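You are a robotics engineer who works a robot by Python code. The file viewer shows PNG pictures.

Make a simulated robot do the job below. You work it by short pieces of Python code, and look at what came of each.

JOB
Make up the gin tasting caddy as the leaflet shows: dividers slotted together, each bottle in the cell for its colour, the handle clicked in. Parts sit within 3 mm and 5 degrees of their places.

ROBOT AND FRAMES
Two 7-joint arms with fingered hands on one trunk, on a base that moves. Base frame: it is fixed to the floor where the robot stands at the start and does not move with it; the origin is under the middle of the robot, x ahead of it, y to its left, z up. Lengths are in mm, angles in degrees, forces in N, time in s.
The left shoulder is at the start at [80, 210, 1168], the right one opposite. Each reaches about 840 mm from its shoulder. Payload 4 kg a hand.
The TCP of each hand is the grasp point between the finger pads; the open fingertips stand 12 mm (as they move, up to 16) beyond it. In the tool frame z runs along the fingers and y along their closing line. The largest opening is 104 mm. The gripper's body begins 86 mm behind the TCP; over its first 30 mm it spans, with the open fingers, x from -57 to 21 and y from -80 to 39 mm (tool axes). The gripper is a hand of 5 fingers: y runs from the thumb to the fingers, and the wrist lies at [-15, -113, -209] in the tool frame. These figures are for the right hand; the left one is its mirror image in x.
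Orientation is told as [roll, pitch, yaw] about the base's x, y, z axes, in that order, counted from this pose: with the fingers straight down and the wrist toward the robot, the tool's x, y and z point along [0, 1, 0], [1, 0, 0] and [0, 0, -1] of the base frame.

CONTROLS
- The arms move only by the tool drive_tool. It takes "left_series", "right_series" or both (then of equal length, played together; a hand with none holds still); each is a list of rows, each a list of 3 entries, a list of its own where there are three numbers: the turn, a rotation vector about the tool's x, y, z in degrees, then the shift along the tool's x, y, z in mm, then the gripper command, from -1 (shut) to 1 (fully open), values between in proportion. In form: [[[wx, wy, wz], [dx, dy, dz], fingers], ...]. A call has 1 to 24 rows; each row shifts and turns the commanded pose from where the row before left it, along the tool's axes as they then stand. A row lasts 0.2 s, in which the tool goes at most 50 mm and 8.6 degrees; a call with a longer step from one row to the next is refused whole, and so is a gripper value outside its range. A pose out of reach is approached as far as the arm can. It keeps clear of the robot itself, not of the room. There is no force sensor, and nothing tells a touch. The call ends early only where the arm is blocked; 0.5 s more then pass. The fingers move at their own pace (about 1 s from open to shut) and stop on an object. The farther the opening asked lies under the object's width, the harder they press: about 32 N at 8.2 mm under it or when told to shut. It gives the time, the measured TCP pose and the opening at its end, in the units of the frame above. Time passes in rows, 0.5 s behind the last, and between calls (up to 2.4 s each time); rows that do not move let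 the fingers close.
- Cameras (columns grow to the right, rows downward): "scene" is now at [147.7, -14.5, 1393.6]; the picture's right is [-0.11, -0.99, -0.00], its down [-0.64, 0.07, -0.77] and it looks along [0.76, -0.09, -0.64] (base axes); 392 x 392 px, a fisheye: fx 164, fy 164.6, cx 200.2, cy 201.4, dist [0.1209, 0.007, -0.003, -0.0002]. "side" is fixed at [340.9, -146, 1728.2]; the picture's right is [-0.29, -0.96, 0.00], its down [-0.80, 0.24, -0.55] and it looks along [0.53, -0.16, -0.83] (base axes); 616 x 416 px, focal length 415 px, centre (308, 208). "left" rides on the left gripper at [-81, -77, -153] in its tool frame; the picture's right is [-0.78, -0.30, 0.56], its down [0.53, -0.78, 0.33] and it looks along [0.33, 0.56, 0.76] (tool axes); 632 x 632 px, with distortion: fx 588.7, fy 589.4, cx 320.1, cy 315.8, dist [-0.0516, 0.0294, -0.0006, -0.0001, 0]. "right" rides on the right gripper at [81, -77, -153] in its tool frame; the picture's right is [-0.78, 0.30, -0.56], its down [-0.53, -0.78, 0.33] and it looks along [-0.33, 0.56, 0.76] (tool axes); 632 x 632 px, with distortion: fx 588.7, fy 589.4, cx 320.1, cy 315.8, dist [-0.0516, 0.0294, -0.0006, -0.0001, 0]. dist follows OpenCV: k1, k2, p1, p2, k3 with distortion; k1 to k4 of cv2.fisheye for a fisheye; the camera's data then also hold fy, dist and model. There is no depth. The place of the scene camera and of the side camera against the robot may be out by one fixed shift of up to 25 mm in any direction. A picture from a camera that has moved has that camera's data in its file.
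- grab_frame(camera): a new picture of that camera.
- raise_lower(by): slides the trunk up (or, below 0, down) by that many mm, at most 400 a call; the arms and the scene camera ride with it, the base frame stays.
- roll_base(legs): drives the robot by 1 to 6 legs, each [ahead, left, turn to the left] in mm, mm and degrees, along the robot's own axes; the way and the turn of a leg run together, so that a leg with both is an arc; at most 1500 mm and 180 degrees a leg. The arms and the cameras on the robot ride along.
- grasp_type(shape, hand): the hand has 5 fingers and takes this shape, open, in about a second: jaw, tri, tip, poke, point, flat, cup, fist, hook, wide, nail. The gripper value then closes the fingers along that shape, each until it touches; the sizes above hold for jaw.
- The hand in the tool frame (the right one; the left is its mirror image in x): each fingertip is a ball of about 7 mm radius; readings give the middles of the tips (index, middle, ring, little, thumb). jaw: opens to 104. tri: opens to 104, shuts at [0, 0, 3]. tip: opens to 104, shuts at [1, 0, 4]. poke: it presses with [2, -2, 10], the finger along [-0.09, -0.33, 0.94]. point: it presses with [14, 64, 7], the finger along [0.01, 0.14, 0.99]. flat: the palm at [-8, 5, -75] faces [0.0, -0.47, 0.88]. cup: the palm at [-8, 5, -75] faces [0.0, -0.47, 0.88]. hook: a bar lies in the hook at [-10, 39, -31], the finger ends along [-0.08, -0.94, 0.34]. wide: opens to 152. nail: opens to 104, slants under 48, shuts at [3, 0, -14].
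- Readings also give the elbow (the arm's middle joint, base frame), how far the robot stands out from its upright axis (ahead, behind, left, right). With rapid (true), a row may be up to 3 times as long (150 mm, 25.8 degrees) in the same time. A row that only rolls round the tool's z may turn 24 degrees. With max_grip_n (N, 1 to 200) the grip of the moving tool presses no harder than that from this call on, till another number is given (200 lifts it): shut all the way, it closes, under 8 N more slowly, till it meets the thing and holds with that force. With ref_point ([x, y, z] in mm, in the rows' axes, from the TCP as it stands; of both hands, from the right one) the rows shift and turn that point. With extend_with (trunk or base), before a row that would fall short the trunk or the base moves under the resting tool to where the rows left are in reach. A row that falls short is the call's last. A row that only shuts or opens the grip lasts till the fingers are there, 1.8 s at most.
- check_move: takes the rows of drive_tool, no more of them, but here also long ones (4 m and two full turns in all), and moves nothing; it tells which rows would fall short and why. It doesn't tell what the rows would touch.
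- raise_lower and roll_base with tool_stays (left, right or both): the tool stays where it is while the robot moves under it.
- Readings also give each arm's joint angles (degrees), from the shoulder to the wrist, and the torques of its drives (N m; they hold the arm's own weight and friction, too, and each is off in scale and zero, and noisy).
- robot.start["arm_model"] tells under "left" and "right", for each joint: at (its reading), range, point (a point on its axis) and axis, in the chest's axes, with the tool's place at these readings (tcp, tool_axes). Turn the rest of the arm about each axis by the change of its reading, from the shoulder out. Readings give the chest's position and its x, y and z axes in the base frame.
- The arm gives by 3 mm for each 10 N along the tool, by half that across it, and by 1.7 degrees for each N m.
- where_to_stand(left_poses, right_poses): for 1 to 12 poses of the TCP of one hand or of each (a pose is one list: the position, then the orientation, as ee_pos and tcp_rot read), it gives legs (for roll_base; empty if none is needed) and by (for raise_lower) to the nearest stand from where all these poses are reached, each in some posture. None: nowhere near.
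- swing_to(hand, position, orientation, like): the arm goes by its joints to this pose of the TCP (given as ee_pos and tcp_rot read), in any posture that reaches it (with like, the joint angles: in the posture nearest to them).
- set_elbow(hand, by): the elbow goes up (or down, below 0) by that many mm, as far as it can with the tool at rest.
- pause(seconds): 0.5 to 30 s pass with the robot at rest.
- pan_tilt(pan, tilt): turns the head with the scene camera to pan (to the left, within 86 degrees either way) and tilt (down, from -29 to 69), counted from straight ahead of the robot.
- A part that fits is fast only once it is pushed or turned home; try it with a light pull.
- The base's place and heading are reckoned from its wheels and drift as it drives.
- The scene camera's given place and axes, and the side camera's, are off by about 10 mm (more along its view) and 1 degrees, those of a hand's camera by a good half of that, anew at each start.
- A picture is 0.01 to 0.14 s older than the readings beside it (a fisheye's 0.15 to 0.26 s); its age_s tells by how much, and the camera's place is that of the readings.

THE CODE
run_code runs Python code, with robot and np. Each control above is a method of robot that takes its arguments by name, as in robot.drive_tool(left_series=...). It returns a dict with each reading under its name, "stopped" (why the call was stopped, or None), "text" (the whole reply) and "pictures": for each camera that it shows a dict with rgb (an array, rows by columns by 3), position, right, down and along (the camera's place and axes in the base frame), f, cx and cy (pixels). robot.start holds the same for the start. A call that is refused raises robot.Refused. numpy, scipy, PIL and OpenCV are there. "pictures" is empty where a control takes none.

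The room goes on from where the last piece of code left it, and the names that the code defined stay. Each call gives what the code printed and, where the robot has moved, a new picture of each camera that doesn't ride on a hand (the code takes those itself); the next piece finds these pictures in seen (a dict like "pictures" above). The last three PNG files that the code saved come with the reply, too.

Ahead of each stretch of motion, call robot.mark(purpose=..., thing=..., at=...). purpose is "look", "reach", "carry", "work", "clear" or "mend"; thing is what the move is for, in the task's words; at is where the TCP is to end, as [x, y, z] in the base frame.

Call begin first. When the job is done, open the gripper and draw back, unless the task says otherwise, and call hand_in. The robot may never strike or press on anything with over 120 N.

Request:
begin()

```text
The code runs in /workdir/runs/start0.
clock: 0.0
left_ee_pos: [428.1, 188.8, 943.5]
left_tcp_rot: [0.1, 0.3, 0.0]
left_opening: 103.8
left_shape: jaw
left_fingertips: [[-5.8, 58.0, 2.9], [10.7, 58.7, 3.5], [28.0, 59.4, -0.1], [43.2, 57.1, -19.2], [0.3, -59.3, 1.8]]
left_joint angles: [-1.3, 22.8, 0.2, 126.7, -0.8, -112.5, 0.5]
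left_joint torques: [-0.36, 7.01, 0.35, 3.72, 0.11, 0.98, 0.1]
left_elbow: [179.2, 210.1, 884.0]
right_ee_pos: [430.0, -535.2, 918.7]
right_tcp_rot: [0.1, 0.1, 0.0]
right_opening: 103.3
right_shape: jaw
right_fingertips: [[5.7, 57.9, 3.4], [-10.9, 58.8, 3.8], [-27.7, 58.9, 0.1], [-42.8, 57.2, -19.3], [-0.7, -59.2, 2.0]]
right_joint angles: [79.7, 48.0, -37.2, 85.3, 51.9, -90.4, -28.3]
right_joint torques: [-1.73, 16.91, 2.04, 3.46, 0.64, 0.43, -0.02]
right_elbow: [104.8, -421.8, 955.7]
trunk travel left (down, up): [-543.0, 297.0]
robot x, y, heading: [1.3, 1.8, 0.0]
stands out: [505.0, 270.0, 275.0, 598.0]
chest position: [1.9, -1.2, 1169.3]
chest axes: [[1.0, 0.0, -0.0019], [0.0, 1.0, 0.0011], [0.0019, -0.0011, 1.0]]
head pan, tilt: [-6.5, 40.0]
at 0 s; pictures: scene, side
```

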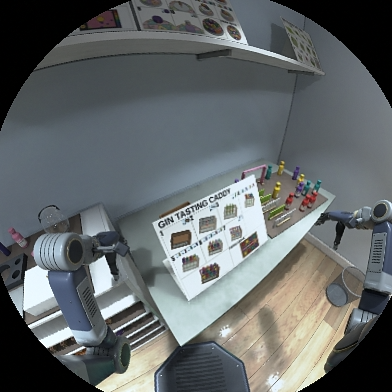

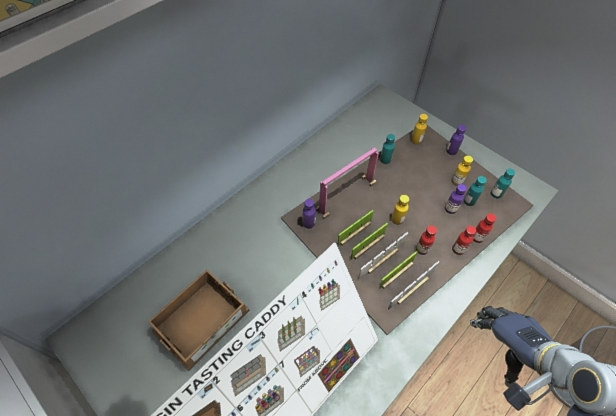

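```python
from PIL import Image
import cv2, json
st=robot.start
print(st.keys())
print(st['text'] if 'text' in st else '')
for k,v in st['pictures'].items():
    print(k,{a:b for a,b in v.items() if a!='rgb'})
print(st['arm_model'])
def save(img,name,scale=1,box=None):
    im=Image.fromarray(np.asarray(img).astype(np.uint8))
    if box: im=im.crop(box)
    if scale!=1: im=im.resize((int(im.width*scale),int(im.height*scale)),Image.LANCZOS)
    im.save(name)
save(st['pictures']['scene']['rgb'],'scene0.png',4,(120,140,360,330))
save(st['pictures']['side']['rgb'],'side0.png',3.5,(260,90,580,350))
save(st['pictures']['side']['rgb'],'side1.png',4,(130,230,400,416))
```

```text
dict_keys(['stopped', 'text', 'clock', 'left_ee_pos', 'left_tcp_rot', 'left_opening', 'left_shape', 'left_fingertips', 'left_joint angles', 'left_joint torques', 'left_elbow', 'right_ee_pos', 'right_tcp_rot', 'right_opening', 'right_shape', 'right_fingertips', 'right_joint angles', 'right_joint torques', 'right_elbow', 'trunk travel left (down, up)', 'robot x, y, heading', 'stands out', 'chest position', 'chest axes', 'head pan, tilt', 'pictures', 'arm_model'])
clock: 0.0
left_ee_pos: [428.1, 188.8, 943.5]
left_tcp_rot: [0.1, 0.3, 0.0]
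left_opening: 103.8
left_shape: jaw
left_fingertips: [[-5.8, 58.0, 2.9], [10.7, 58.7, 3.5], [28.0, 59.4, -0.1], [43.2, 57.1, -19.2], [0.3, -59.3, 1.8]]
left_joint angles: [-1.3, 22.8, 0.2, 126.7, -0.8, -112.5, 0.5]
left_joint torques: [-0.36, 7.01, 0.35, 3.72, 0.11, 0.98, 0.1]
left_elbow: [179.2, 210.1, 884.0]
right_ee_pos: [430.0, -535.2, 918.7]
right_tcp_rot: [0.1, 0.1, 0.0]
right_opening: 103.3
right_shape: jaw
right_fingertips: [[5.7, 57.9, 3.4], [-10.9, 58.8, 3.8], [-27.7, 58.9, 0.1], [-42.8, 57.2, -19.3], [-0.7, -59.2, 2.0]]
right_joint angles: [79.7, 48.0, -37.2, 85.3, 51.9, -90.4, -28.3]
right_joint torques: [-1.73, 16.91, 2.04, 3.46, 0.64, 0.43, -0.02]
right_elbow: [104.8, -421.8, 955.7]
trunk travel left (down, up): [-543.0, 297.0]
robot x, y, heading: [1.3, 1.8, 0.0]
stands out: [505.0, 270.0, 275.0, 598.0]
chest position: [1.9, -1.2, 1169.3]
chest axes: [[1.0, 0.0, -0.0019], [0.0, 1.0, 0.0011], [0.0019, -0.0011, 1.0]]
head pan, tilt: [-6.5, 40.0]
scene {'position': array([ 147.7,  -14.5, 1393.6]), 'right': array([-1.125e-01, -9.936e-01, -9.000e-04]), 'down': array([-0.6397,  0.0731, -0.7652]), 'along': array([ 0.7604, -0.0856, -0.6438]), 'f': 164.0, 'cx': 200.2, 'cy': 201.4, 'fy': 164.6, 'dist': array([ 0.1209,  0.007 , -0.003 , -0.0002]), 'model': 'fisheye', 'age_s': 0.165}
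right {'position': array([ 353.2, -456. , 1073.7]), 'right': array([ 0.2972, -0.7769,  0.5551]), 'down': array([-0.7773, -0.5344, -0.3319]), 'along': array([ 0.5545, -0.3328, -0.7628]), 'f': 588.7, 'cx': 320.1, 'cy': 315.8, 'fy': 589.4, 'dist': array([-0.0516,  0.0294, -0.0006, -0.0001,  0.    ]), 'model': 'radial', 'age_s': 0.08}
left {'position': array([ 351.9,  107.1, 1096.8]), 'right': array([-0.297 , -0.7752, -0.5575]), 'down': array([-0.7768,  0.5357, -0.3311]), 'along': array([ 0.5553,  0.3347, -0.7613]), 'f': 588.7, 'cx': 320.1, 'cy': 315.8, 'fy': 589.4, 'dist': array([-0.0516,  0.0294, -0.0006, -0.0001,  0.    ]), 'model': 'radial', 'age_s': 0.094}
side {'position': array([ 340.9, -146. , 1728.2]), 'right': array([-0.2908, -0.9568,  0.    ]), 'down': array([-0.7988,  0.2428, -0.5504]), 'along': array([ 0.5266, -0.1601, -0.8349]), 'f': 415.3, 'cx': 308.0, 'cy': 208.0, 'age_s': 0.085}
{'left': {'at': [-1.35, 22.81, 0.23, 126.75, -0.81, -112.5, 0.55], 'range': [[-107.0, 107.0], [-66.0, 124.0], [-147.0, 147.0], [2.0, 147.0], [-164.0, 164.0], [-115.0, 115.0], [-172.0, 172.0]], 'point': [[77.7, 211.4, 70.0], [77.8, 211.3, 0.0], [112.8, 210.4, -82.9], [176.1, 208.6, -284.1], [207.4, 208.2, -191.1], [310.4, 206.6, -15.1], [352.7, 206.6, -70.9]], 'axis': [[-0.0019, 0.0011, 1.0], [-0.0235, -0.9997, 0.0011], [-0.3892, 0.0101, 0.9211], [-0.0198, -0.9998, 0.0026], [-0.5051, 0.0077, -0.8631], [-0.0076, -1.0, -0.0045], [-0.604, 0.001, 0.7969]], 'slides': [False, False, False, False, False, False, False], 'tcp': [424.5, 191.4, -224.0], 'tool_axes': [[0.0, 1.0, -0.0012], [1.0, 0.0, 0.0028], [0.0028, -0.0012, -1.0]]}, 'right': {'at': [79.74, 47.98, -37.23, 85.34, 51.92, -90.35, -28.34], 'range': [[-107.0, 107.0], [-66.0, 124.0], [-147.0, 147.0], [2.0, 147.0], [-164.0, 164.0], [-115.0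, 115.0], [-172.0, 172.0]], 'point': [[77.7, -208.6, 70.5], [77.8, -208.7, 0.5], [89.8, -274.6, -59.7], [104.1, -419.9, -211.9], [169.5, -451.5, -146.1], [311.9, -548.2, -36.5], [354.1, -548.3, -92.3]], 'axis': [[0.0019, -0.0011, -1.0], [-0.984, -0.1782, -0.0017], [0.1336, -0.7317, -0.6684], [-0.7122, -0.5399, 0.4486], [0.6977, -0.4741, 0.5371], [-0.3784, -0.8805, -0.2857], [0.604, -0.001, -0.797]], 'slides': [False, False, False, False, False, False, False], 'tcp': [425.9, -533.5, -245.4], 'tool_axes': [[0.0001, 1.0, -0.0012], [1.0, -0.0001, 0.0027], [0.0027, -0.0012, -1.0]]}}
at 0 s; pictures: scene0.png, side0.png, side1.png
```

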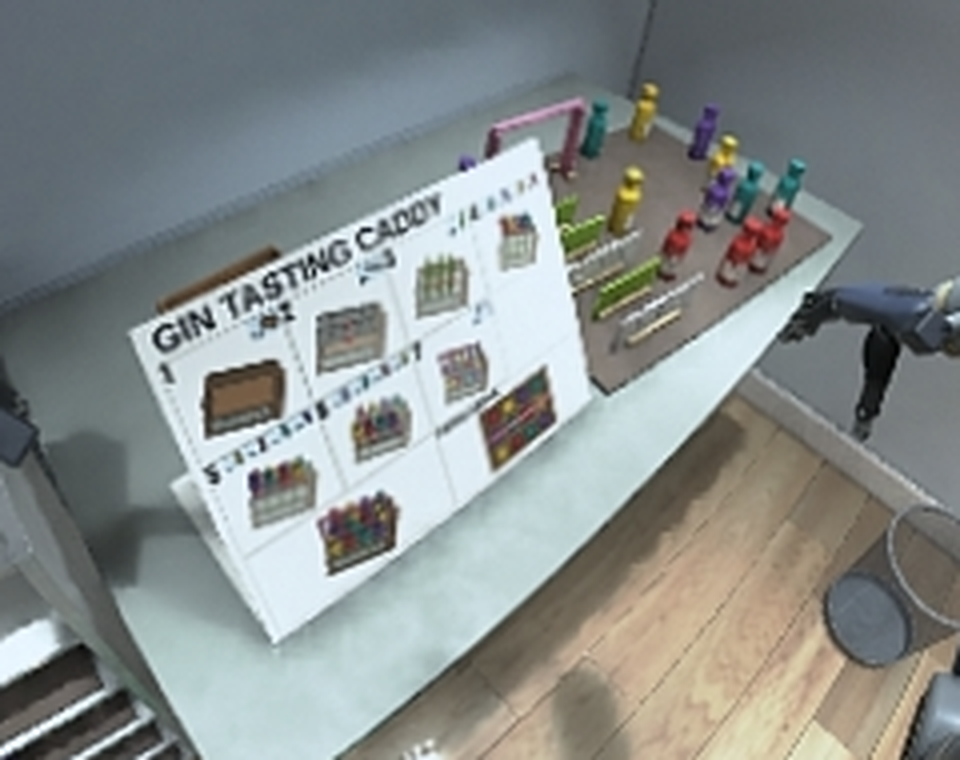

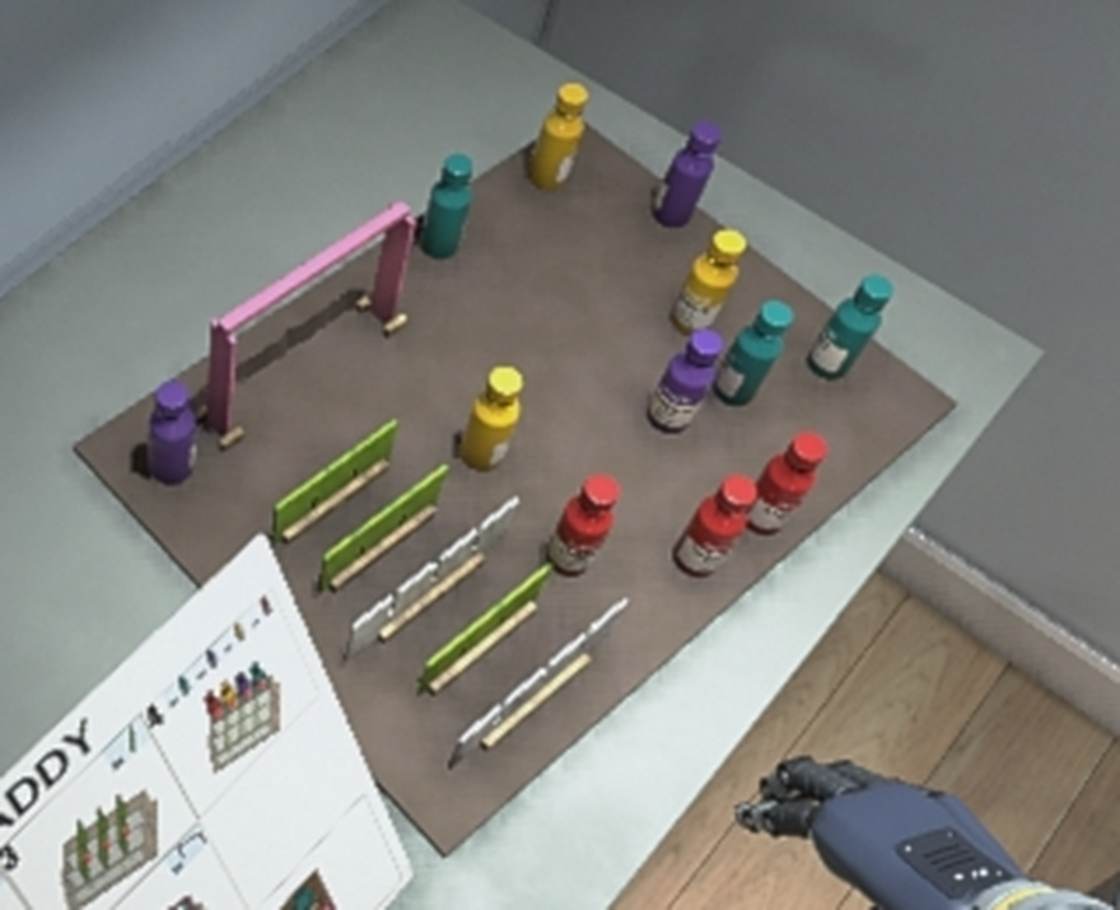

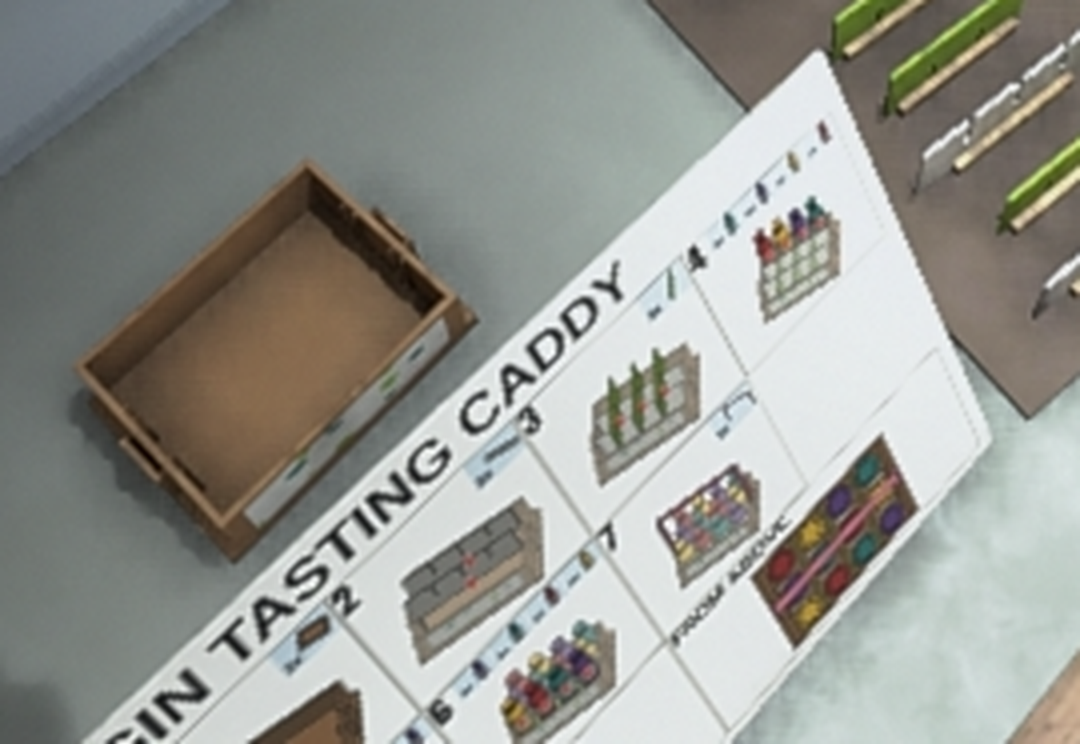

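```python
save(st['pictures']['left']['rgb'],'l0.png',1.5)
save(st['pictures']['right']['rgb'],'r0.png',1.5)
save(st['pictures']['scene']['rgb'],'scene1.png',3)
```

```text
at 0 s; pictures: l0.png, r0.png, scene1.png
```

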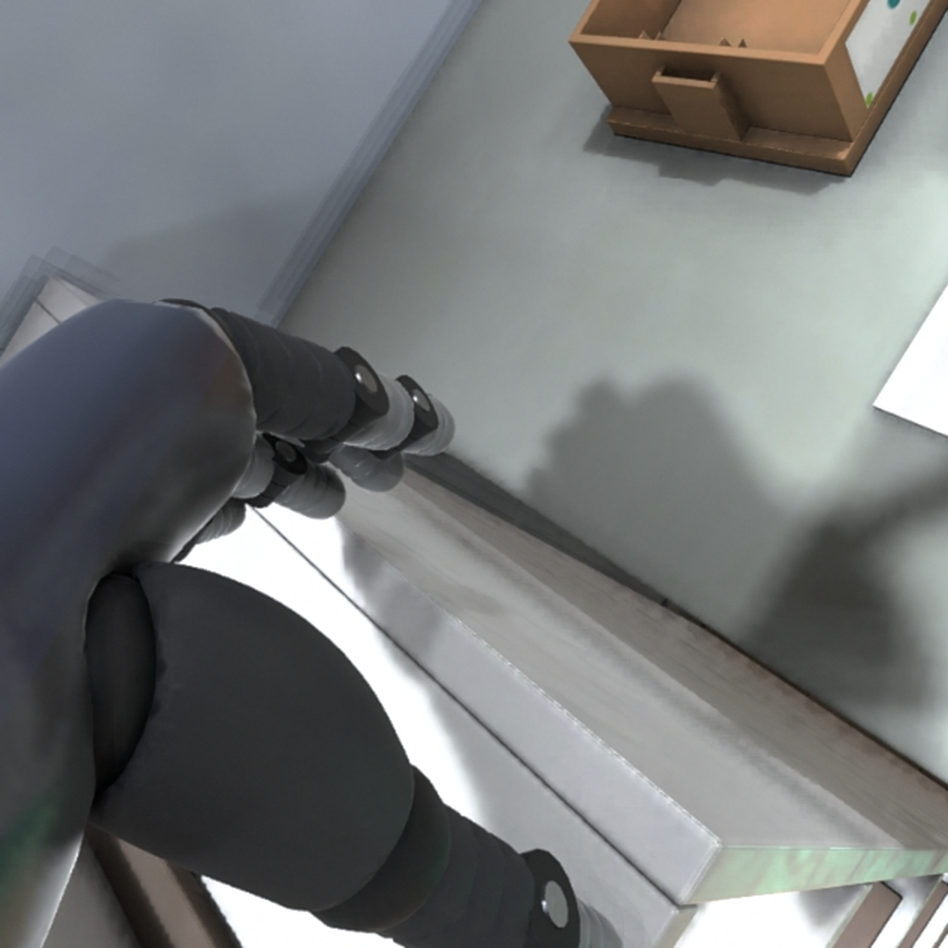

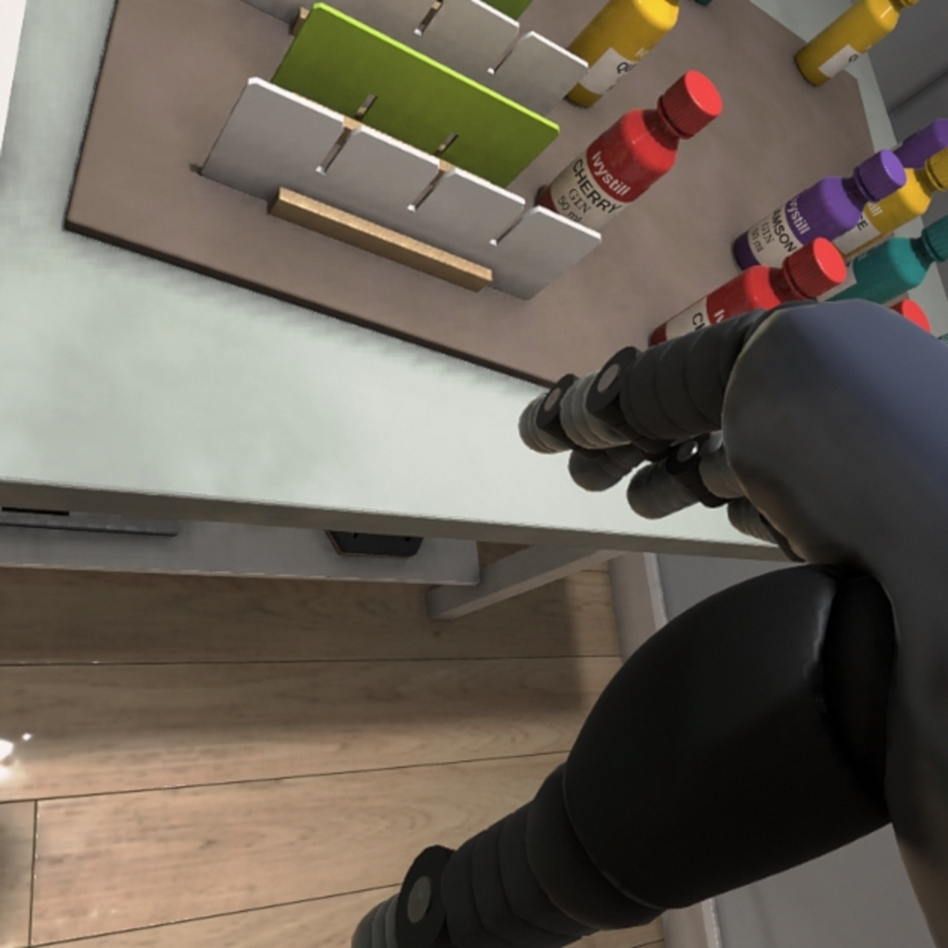

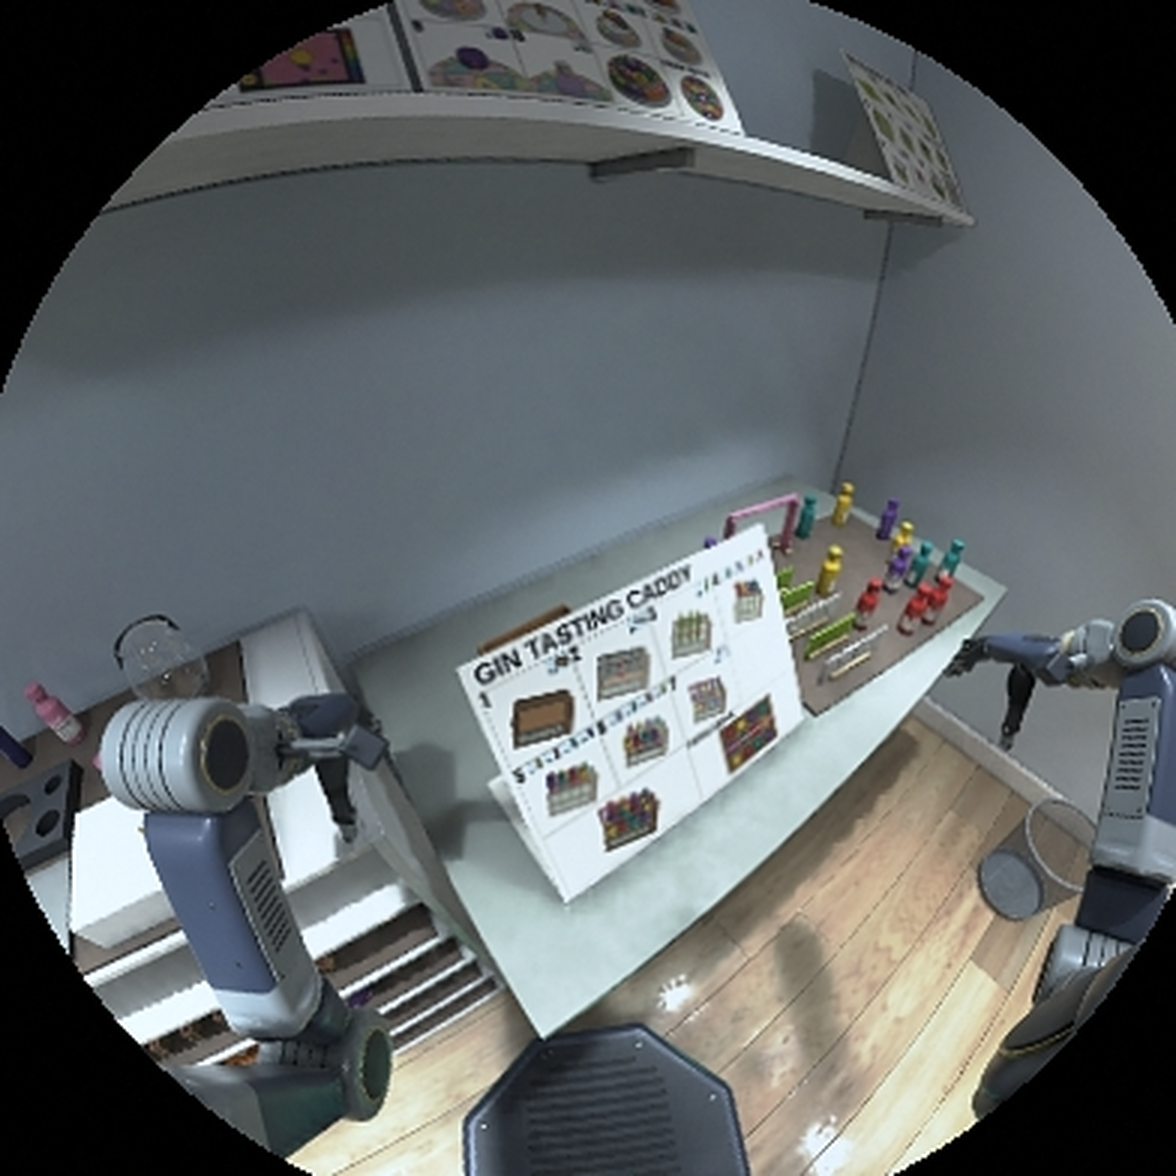

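```python
from scipy.spatial.transform import Rotation as Rot
from scipy.optimize import least_squares
np.set_printoptions(precision=1,suppress=True,linewidth=160)
def Kof(c): return np.array([[c['f'],0,c['cx']],[0,c.get('fy',c['f']),c['cy']],[0,0,1.]])
def Rc(c):
    M=np.array([c['right'],c['down'],c['along']],float).T
    u,s,vt=np.linalg.svd(M); return u@vt
def undist(c,uv):
    uv=np.array(uv,float).reshape(-1,1,2)
    m=c.get('model')
    if m=='fisheye': n=cv2.fisheye.undistortPoints(uv,Kof(c),np.array(c['dist'],float))
    elif m=='radial': n=cv2.undistortPoints(uv,Kof(c),np.array(c['dist'],float))
    else: n=cv2.undistortPoints(uv,Kof(c),None)
    return n.reshape(-1,2)
def ray(c,uv):
    n=undist(c,uv)[0]; d=Rc(c)@np.array([n[0],n[1],1.]); return np.array(c['position'],float),d/np.linalg.norm(d)
def proj(c,P):
    P=np.array(P,float).reshape(-1,3); X=(P-np.array(c['position']))@Rc(c)
    m=c.get('model')
    if m=='fisheye': uv,_=cv2.fisheye.projectPoints(X.reshape(-1,1,3),np.zeros(3),np.zeros(3),Kof(c),np.array(c['dist'],float))
    else: uv,_=cv2.projectPoints(X.reshape(-1,1,3),np.zeros(3),np.zeros(3),Kof(c),np.array(c['dist'],float) if m=='radial' else None)
    return uv.reshape(-1,2)
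def onz(c,uv,z):
    o,d=ray(c,uv); return o+d*(z-o[2])/d[2]
def tri(*obs):
    A=np.zeros((3,3));b=np.zeros(3);R=[]
    for c,uv in obs:
        o,d=ray(c,uv);M=np.eye(3)-np.outer(d,d);A+=M;b+=M@o;R.append((o,M))
    p=np.linalg.solve(A,b); return p,[round(float(np.linalg.norm(M@(p-o))),1) for o,M in R]
P0=st['pictures']; S0=P0['side']; C0=P0['scene']; L0=P0['left']; R0=P0['right']
def s0(x,y): return (260+x/3.5-.5,90+y/3.5-.5)
def s1(x,y): return (130+x/4-.5,230+y/4-.5)
def c0(x,y): return (120+x/4-.5,140+y/4-.5)
def h(x,y): return (x/1.5-.5,y/1.5-.5)
print('mat near left',tri((S0,s0(443,856)),(R0,h(65,230))),tri((S0,s0(443,856)),(C0,c0(607,394))))
print('red cap',tri((S0,s0(601,489)),(R0,h(702,95))))
print('grey div top left',tri((S0,s0(455,747)),(R0,h(252,80))))
print('grey div top right',tri((S0,s0(628,600)),(R0,h(600,235))))
print('green div top left',tri((S0,s0(425,668)),(R0,h(316,5))))
print('green div top right',tri((S0,s0(549,567)),(R0,h(558,127))))
print('tray top fl',tri((S0,s1(222,525)),(L0,h(825,63))))
print('tray top bl',tri((S0,s1(77,370)),(L0,h(570,42))))
print('tray base fl',tri((S0,s1(234,560)),(L0,h(850,175))))
print('leaflet top right',tri((S0,s1(822,50)),(C0,c0(537,138))))
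print('leaflet bot right',tri((S0,s1(992,440)),(C0,c0(592,397))))
print('table right front',tri((S0,s0(1043,352)),(C0,c0(863,224))))
```

```text
mat near left (array([ 557.4, -397.5,  774.4]), [2.6, 2.6]) (array([ 554.7, -394.2,  794.4]), [0.1, 0.1])
red cap (array([ 731.2, -570.1,  885.7]), [2.5, 2.5])
grey div top left (array([ 608.3, -419.3,  837.7]), [2.5, 2.5])
grey div top right (array([ 667.9, -569.5,  840.2]), [0.8, 0.8])
green div top left (array([ 662.8, -420.3,  839.7]), [1.6, 1.6])
green div top right (array([ 706.1, -529.7,  841.4]), [1.8, 1.8])
tray top fl (array([615.6,  36. , 828.7]), [2.8, 2.8])
tray top bl (array([722.6, 103.3, 829.8]), [0.1, 0.1])
tray base fl (array([612.7,  43.9, 769.3]), [3.5, 3.5])
leaflet top right (array([ 675.9, -294.1, 1066.4]), [4.7, 4.7])
leaflet bot right (array([ 547.2, -368.8,  803.6]), [0.2, 0.2])
table right front (array([ 764.8, -965.6,  837. ]), [0.8, 0.8])
at 0 s; pictures: none, as the robot has not moved
```

```python
def plan(c,z,x0,x1,y0,y1,res=1.0,grid=100):
    xs=np.arange(x1,x0,-res); ys=np.arange(y1,y0,-res)
    X,Y=np.meshgrid(xs,ys,indexing='ij'); P=np.stack([X,Y,np.full_like(X,z)],-1).reshape(-1,3)
    uv=proj(c,P).reshape(len(xs),len(ys),2).astype(np.float32)
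    im=cv2.remap(c['rgb'],uv[...,0],uv[...,1],cv2.INTER_CUBIC).copy()
    if grid:
        for x in np.arange(np.ceil(x0/grid)*grid,x1,grid):
            r=int((x1-x)/res); cv2.line(im,(0,r),(im.shape[1],r),(255,255,0),1); cv2.putText(im,str(int(x)),(2,r-2),0,.45,(255,0,0),1)
        for y in np.arange(np.ceil(y0/grid)*grid,y1,grid):
            q=int((y1-y)/res); cv2.line(im,(q,0),(q,im.shape[0]),(255,255,0),1); cv2.putText(im,str(int(y)),(q+2,12),0,.45,(255,0,0),1)
    return im
save(plan(S0,775,200,1400,-1150,400,1.3),'p_side.png')
save(plan(C0,775,0,1400,-1150,500,1.4),'p_scene.png')
save(plan(C0,0,-600,1400,-1500,800,2,200),'p_floor.png')
```

```text
at 0 s; pictures: p_side.png, p_scene.png, p_floor.png
```

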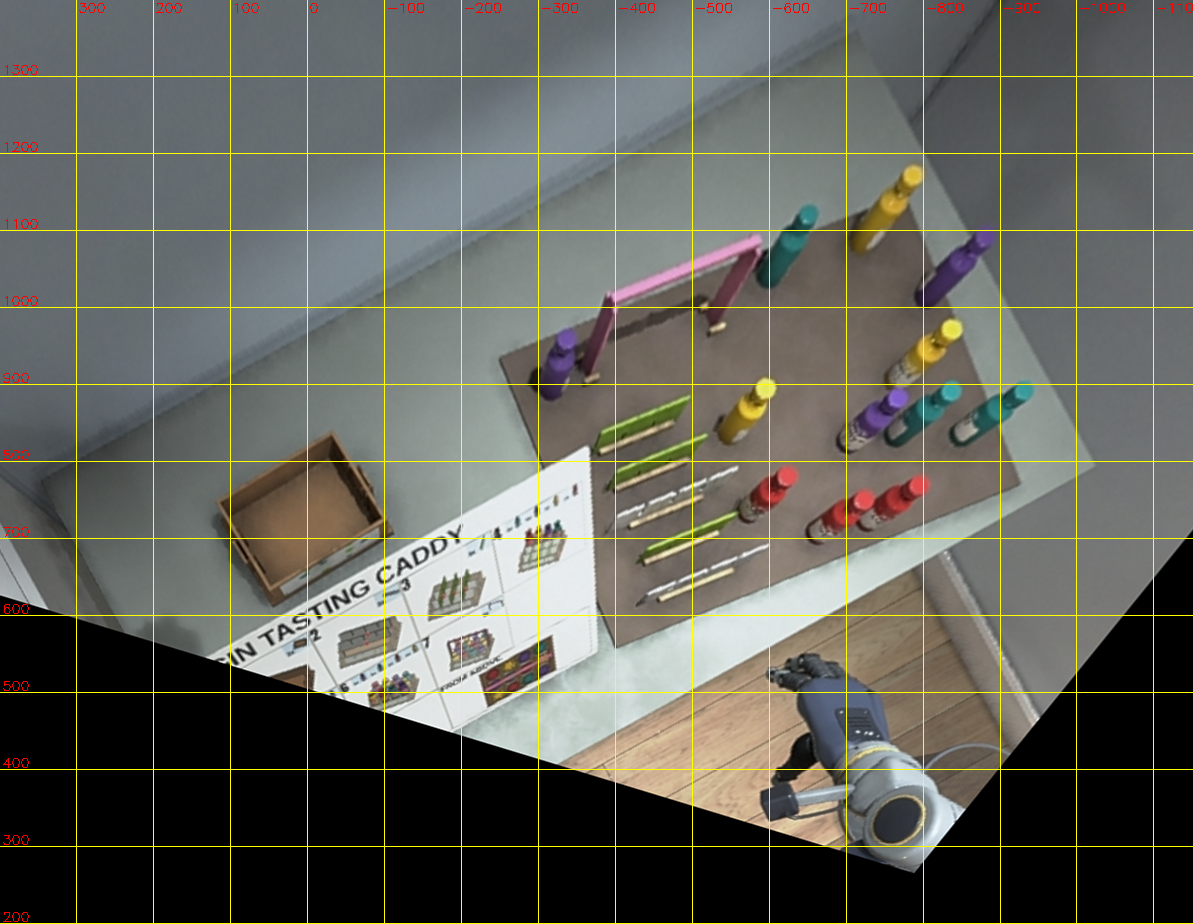

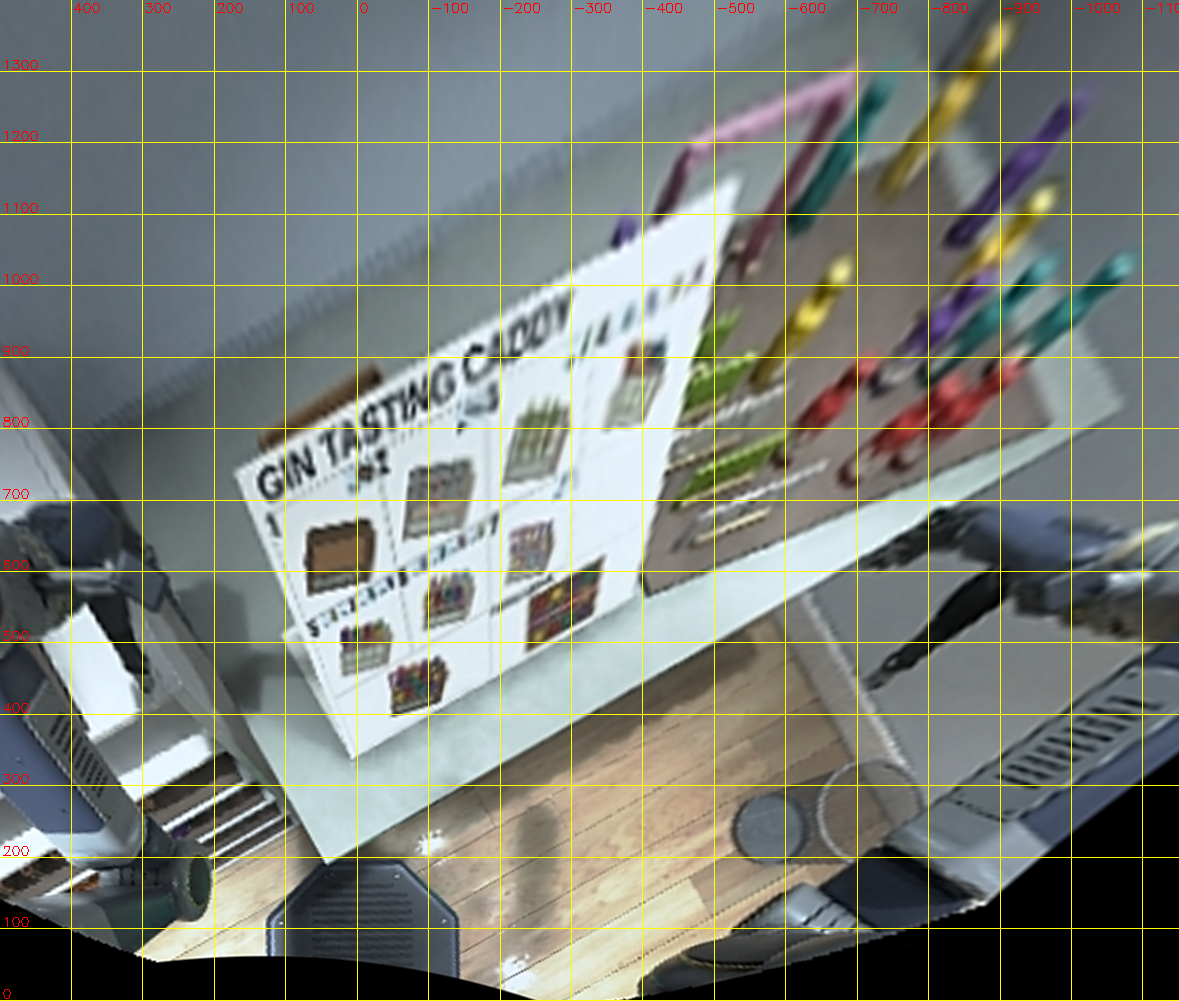

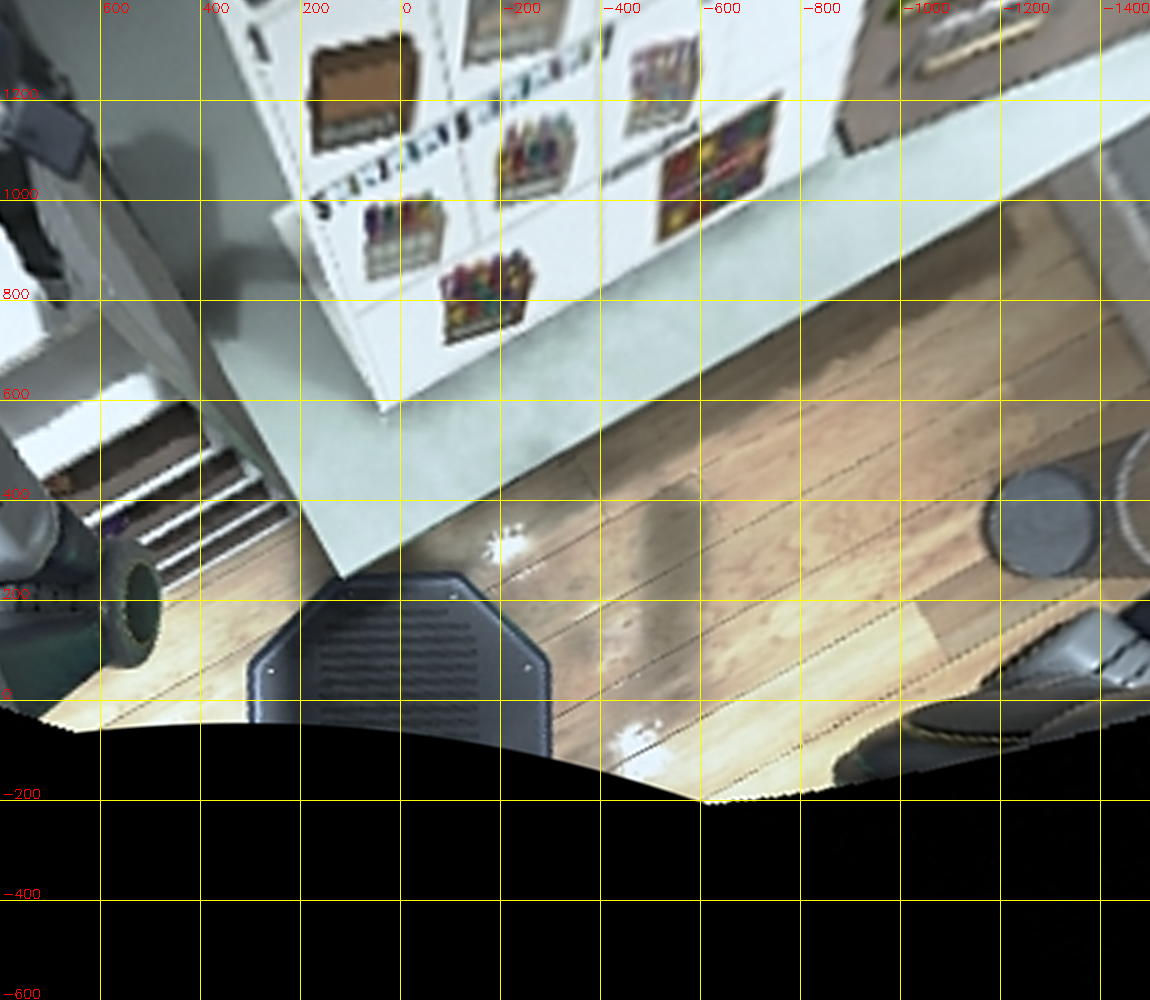

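```python
TH=np.radians(29.0); O=np.array([195.,45.]); UA=np.array([np.cos(TH),np.sin(TH)]); UB=np.array([np.sin(TH),-np.cos(TH)])
def ab(p): p=np.array(p,float); return np.array([(p[:2]-O)@UA,(p[:2]-O)@UB,p[2]])
def xy(a,b,z): q=O+a*UA+b*UB; return np.array([q[0],q[1],z])
def c1(x,y): return (x/3-.5,y/3-.5)
for z in (0,100,200,300,400,500):
    print(z,'shelf',ab(onz(R0,h(0,568),z)),ab(onz(R0,h(478,583),z)),'foot',ab(onz(R0,h(432,618),z)))
for z in (760,770,780):
    print(z,'table edge',ab(onz(R0,h(0,479),z)),ab(onz(R0,h(770,545),z)),'left edge',ab(onz(L0,h(440,455),z)),ab(onz(L0,h(945,795),z)),'back',ab(onz(L0,h(280,330),z)),ab(onz(L0,h(480,10),z)),'leaflet foot',ab(onz(L0,h(875,405),z)))
print('skirting',ab(onz(R0,h(612,600),0)),ab(onz(R0,h(620,650),0)))
print('cab corner',[ab(onz(L0,h(720,845),z)) for z in (800,850,900,950)])
print('cab corner',[ab(onz(C0,c1(385,850),z)) for z in (800,850,900,950)])
for nm,cc,uv in [('TR side',S0,s1(822,50)),('TR scene',C0,c0(537,138)),('TL scene',C0,c0(128,330))]:
    print(nm,[ab(onz(cc,uv,z)) for z in (1000,1020,1040,1060)])
print('BR',ab(onz(S0,s1(992,440),775)),ab(onz(C0,c0(592,397),775)),ab(onz(C0,c0(592,397),795)),'BL',ab(onz(C0,c0(275,643),775)))
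print('top edge side', [ab(onz(S0,s1(82,742),z)) for z in (1000,1020,1040,1060)])
save(R0['rgb'],'r0.png',3,(0,280,520,480))
```

```text
0 shelf [174.6 626.7   0. ] [ 173.6 1272.6    0. ] foot [ 120.2 1185.     0. ]
100 shelf [148.6 616.3 100. ] [ 147.7 1202.   100. ] foot [  99.2 1122.6  100. ]
200 shelf [122.6 605.9 200. ] [ 121.8 1131.4  200. ] foot [  78.3 1060.2  200. ]
300 shelf [ 96.6 595.5 300. ] [  95.9 1060.9  300. ] foot [ 57.4 997.8 300. ]
400 shelf [ 70.6 585.  400. ] [ 70.  990.3 400. ] foot [ 36.5 935.4 400. ]
500 shelf [ 44.6 574.6 500. ] [ 44.1 919.7 500. ] foot [ 15.5 872.9 500. ]
760 table edge [  7.7 546.  760. ] [  3.9 948.4 760. ] left edge [484.9   8.  760. ] [211.    7.5 760. ] back [668.1  17.7 760. ] [669.3 266.5 760. ] leaflet foot [302.1 118.7 760. ]
770 table edge [  4.1 545.  770. ] [  0.5 934.6 770. ] left edge [475.5   8.4 770. ] [209.7   7.9 770. ] back [653.2  17.9 770. ] [654.4 259.2 770. ] leaflet foot [298.1 115.9 770. ]
780 table edge [  0.5 544.  780. ] [ -3.  920.8 780. ] left edge [466.1   8.8 780. ] [208.4   8.4 780. ] back [638.3  18.  780. ] [639.5 252.  780. ] leaflet foot [294.1 113.  780. ]
skirting [ 150.2 1541.3    0. ] [  66.5 1540.8    0. ]
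cab corner [array([250.6, -44.6, 800. ]), array([236.5, -33.4, 850. ]), array([222.5, -22.2, 900. ]), array([208.5, -11.1, 950. ])]
cab corner [array([276.5, -59.1, 800. ]), array([247.3, -51.7, 850. ]), array([218.1, -44.2, 900. ]), array([188.9, -36.8, 950. ])]
TR side [array([ 273.9,  561.7, 1000. ]), array([ 267.4,  552.8, 1020. ]), array([ 260.8,  543.9, 1040. ]), array([ 254.3,  535. , 1060. ])]
TR scene [array([ 327.5,  628.6, 1000. ]), array([ 307.3,  598.2, 1020. ]), array([ 287.1,  567.7, 1040. ]), array([ 266.9,  537.2, 1060. ])]
TL scene [array([ 318.7,  107.8, 1000. ]), array([ 298.9,  103.8, 1020. ]), array([ 279.2,   99.8, 1040. ]), array([ 259.4,   95.8, 1060. ])]
BR [109.5 541.8 775. ] [116.2 556.9 775. ] [110.2 539.9 795. ] BL [107.4 102.4 775. ]
top edge side [array([ 275.7,  127.3, 1000. ]), array([ 269.1,  130.3, 1020. ]), array([ 262.5,  133.4, 1040. ]), array([ 255.9,  136.4, 1060. ])]
at 0 s; pictures: r0.png
```

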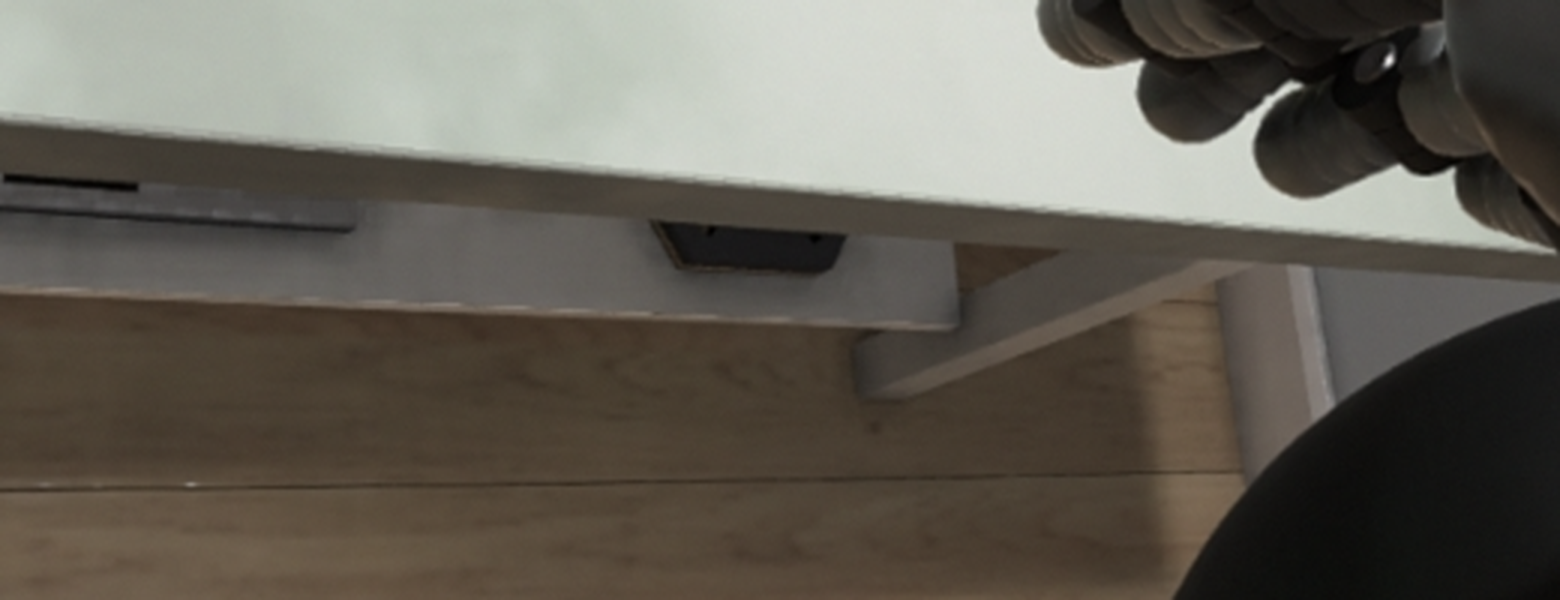

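```python
AM=st['arm_model']
RB=np.array([[0,1,0],[1,0,0],[0,0,-1.]]).T
def rpy2R(r): return Rot.from_euler('xyz',r,degrees=True).as_matrix()@RB
def R2rpy(R): return Rot.from_matrix(R@RB.T).as_euler('xyz',degrees=True)
def rod(a,t):
    K=np.array([[0,-a[2],a[1]],[a[2],0,-a[0]],[-a[1],a[0],0]]); return np.eye(3)+np.sin(t)*K+(1-np.cos(t))*K@K
ARM={}
for s in ('left','right'):
    m=AM[s]; ax=np.array(m['axis']); ax/=np.linalg.norm(ax,axis=1)[:,None]
    T=np.array(m['tool_axes']).T; u,_,vt=np.linalg.svd(T)
    ARM[s]=dict(at=np.array(m['at']),rng=np.array(m['range']),pt=np.array(m['point']),ax=ax,tcp=np.array(m['tcp']),T=u@vt)
def fk(s,q,ch=None):
    A=ARM[s]; R=np.eye(3); t=np.zeros(3); pts=[];axs=[]
    d=np.radians(np.array(q)-A['at'])
    for i in range(7):
        pts.append(R@A['pt'][i]+t); axs.append(R@A['ax'][i])
        Ri=rod(A['ax'][i],d[i]); t=t+R@(A['pt'][i]-Ri@A['pt'][i]); R=R@Ri
    p=R@A['tcp']+t; Rt=R@A['T']; pts=np.array(pts); axs=np.array(axs)
    if ch is not None:
        cp,cR=ch; p=cR@p+cp; Rt=cR@Rt; pts=pts@cR.T+cp; axs=axs@cR.T
    return p,Rt,pts,axs
def Rz(d): return rod([0,0,1.],np.radians(d))
def stand(a,b,z,hd): return (xy(a,b,z),Rz(29+hd))
def toolR(psi,roll=0,pitch=0):  # psi from the table normal; roll about tool y, pitch about tool x
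    return Rz(29+psi)@RB@rod([0,1.,0],np.radians(roll))@rod([1.,0,0],np.radians(pitch))
def ik(s,p,R,ch,q0,it=60,elb=None):
    q=np.array(q0,float); rg=ARM[s]['rng']
    for k in range(it):
        pp,RR,pts,axs=fk(s,q,ch)
        e=np.r_[p-pp,200*Rot.from_matrix(R@RR.T).as_rotvec()]
        if np.linalg.norm(e)<0.3: return q,True
        J=np.vstack([np.cross(axs,pp-pts).T,200*axs.T])
        dq=J.T@np.linalg.solve(J@J.T+100*np.eye(6),e); n=np.abs(dq).max()
        if n>0.4: dq*=0.4/n
        q=np.clip(q+np.degrees(dq),rg[:,0]+1,rg[:,1]-1)
    return q,False
# leaflet as points
LA0,LZ0,LA1,LZ1,LB0,LB1=108,775,275,1042,100,552
def segd(P,A,B):
    d=B-A; t=np.clip((P-A)@d/(d@d),0,1); return np.linalg.norm(P-A-t[:,None]*d,axis=1)
LP=np.array([xy(LA0+(LA1-LA0)*t,b,LZ0+(LZ1-LZ0)*t) for t in np.linspace(0,1,17) for b in np.linspace(LB0,LB1,31)])
def clear(s,q,ch):
    p,R,pts,axs=fk(s,q,ch); sg=1 if s=='right' else -1
    cam=p+R@np.array([81*sg,-77,-153.]); palm=p+R@np.array([-17*sg,-20,-90.])
    return dict(up=segd(LP,pts[1],pts[3]).min()-60,fore=segd(LP,pts[3],pts[5]).min()-52,hand=segd(LP,pts[5],palm).min()-52,cam=np.linalg.norm(LP-cam,axis=1).min()-35)
rs=np.random.RandomState(0)
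def sols(s,p,R,ch,n=40):
    out=[];rg=ARM[s]['rng']
    for i in range(n):
        q,ok=ik(s,p,R,ch,rs.uniform(rg[:,0],rg[:,1])*np.array([.7,.8,.7,1,1,1,1]))
        if ok: out.append(q)
    return out
def marg(s,q): rg=ARM[s]['rng']; return np.minimum(q-rg[:,0],rg[:,1]-q).min()
import time
t0=time.time()
ch=stand(-180,380,1280,40)
print(ab(fk('right',ARM['right']['at'],ch)[2][1]))
for nm,p,R in [('longback',xy(446,292,825),toolR(180)),('longfront',xy(406,292,825),toolR(180)),('short',xy(426,252,825),toolR(90))]:
    S=sols('right',p,R,ch)
    print(nm,len(S))
    for q in sorted(S,key=lambda q:-marg('right',q))[:8]: print(q,round(marg('right',q)),{k:round(v) for k,v in clear('right',q,ch).items()},ab(fk('right',q,ch)[2][3]))
print(time.time()-t0)
```

```text
[  13.7  489.9 1280.5]
longback 0
longfront 0
short 24
[ 47.4  38.6 -47.3  56.9  61.1 -68.7 -67. ] 46 {'up': 13, 'fore': -45, 'hand': 114, 'cam': 58} [ 187.3  527.  1037.8]
[ 46.   37.7 -44.   56.9  59.1 -69.7 -67.6] 45 {'up': 13, 'fore': -44, 'hand': 114, 'cam': 58} [ 184.   521.6 1034.7]
[ 45.   37.2 -41.7  56.9  57.8 -70.4 -68.1] 45 {'up': 14, 'fore': -43, 'hand': 114, 'cam': 58} [ 181.8  517.9 1032.7]
[ 41.4  35.5 -33.7  56.9  53.2 -72.7 -69.7] 42 {'up': 17, 'fore': -47, 'hand': 114, 'cam': 58} [ 174.6  504.7 1026.9]
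[ 39.2  34.7 -29.3  56.9  50.8 -73.8 -70.6] 41 {'up': 20, 'fore': -47, 'hand': 114, 'cam': 58} [ 170.8  497.4 1024.2]
[  42.4   35.9  -35.8   56.9 -125.6   72.1  110.7] 38 {'up': 17, 'fore': -47, 'hand': 114, 'cam': 58} [ 176.3  508.2 1028.2]
[ 31.3  32.9 -13.9  57.   42.9 -77.3 -74. ] 38 {'up': 25, 'fore': -51, 'hand': 114, 'cam': 58} [ 160.2  472.3 1018.4]
[ 27.8  32.6  -7.4  56.9  39.6 -78.6 -75.5] 36 {'up': 27, 'fore': -46, 'hand': 114, 'cam': 58} [ 156.6  461.6 1017.4]
4.210509538650513
at 0 s; pictures: none, as the robot has not moved
```

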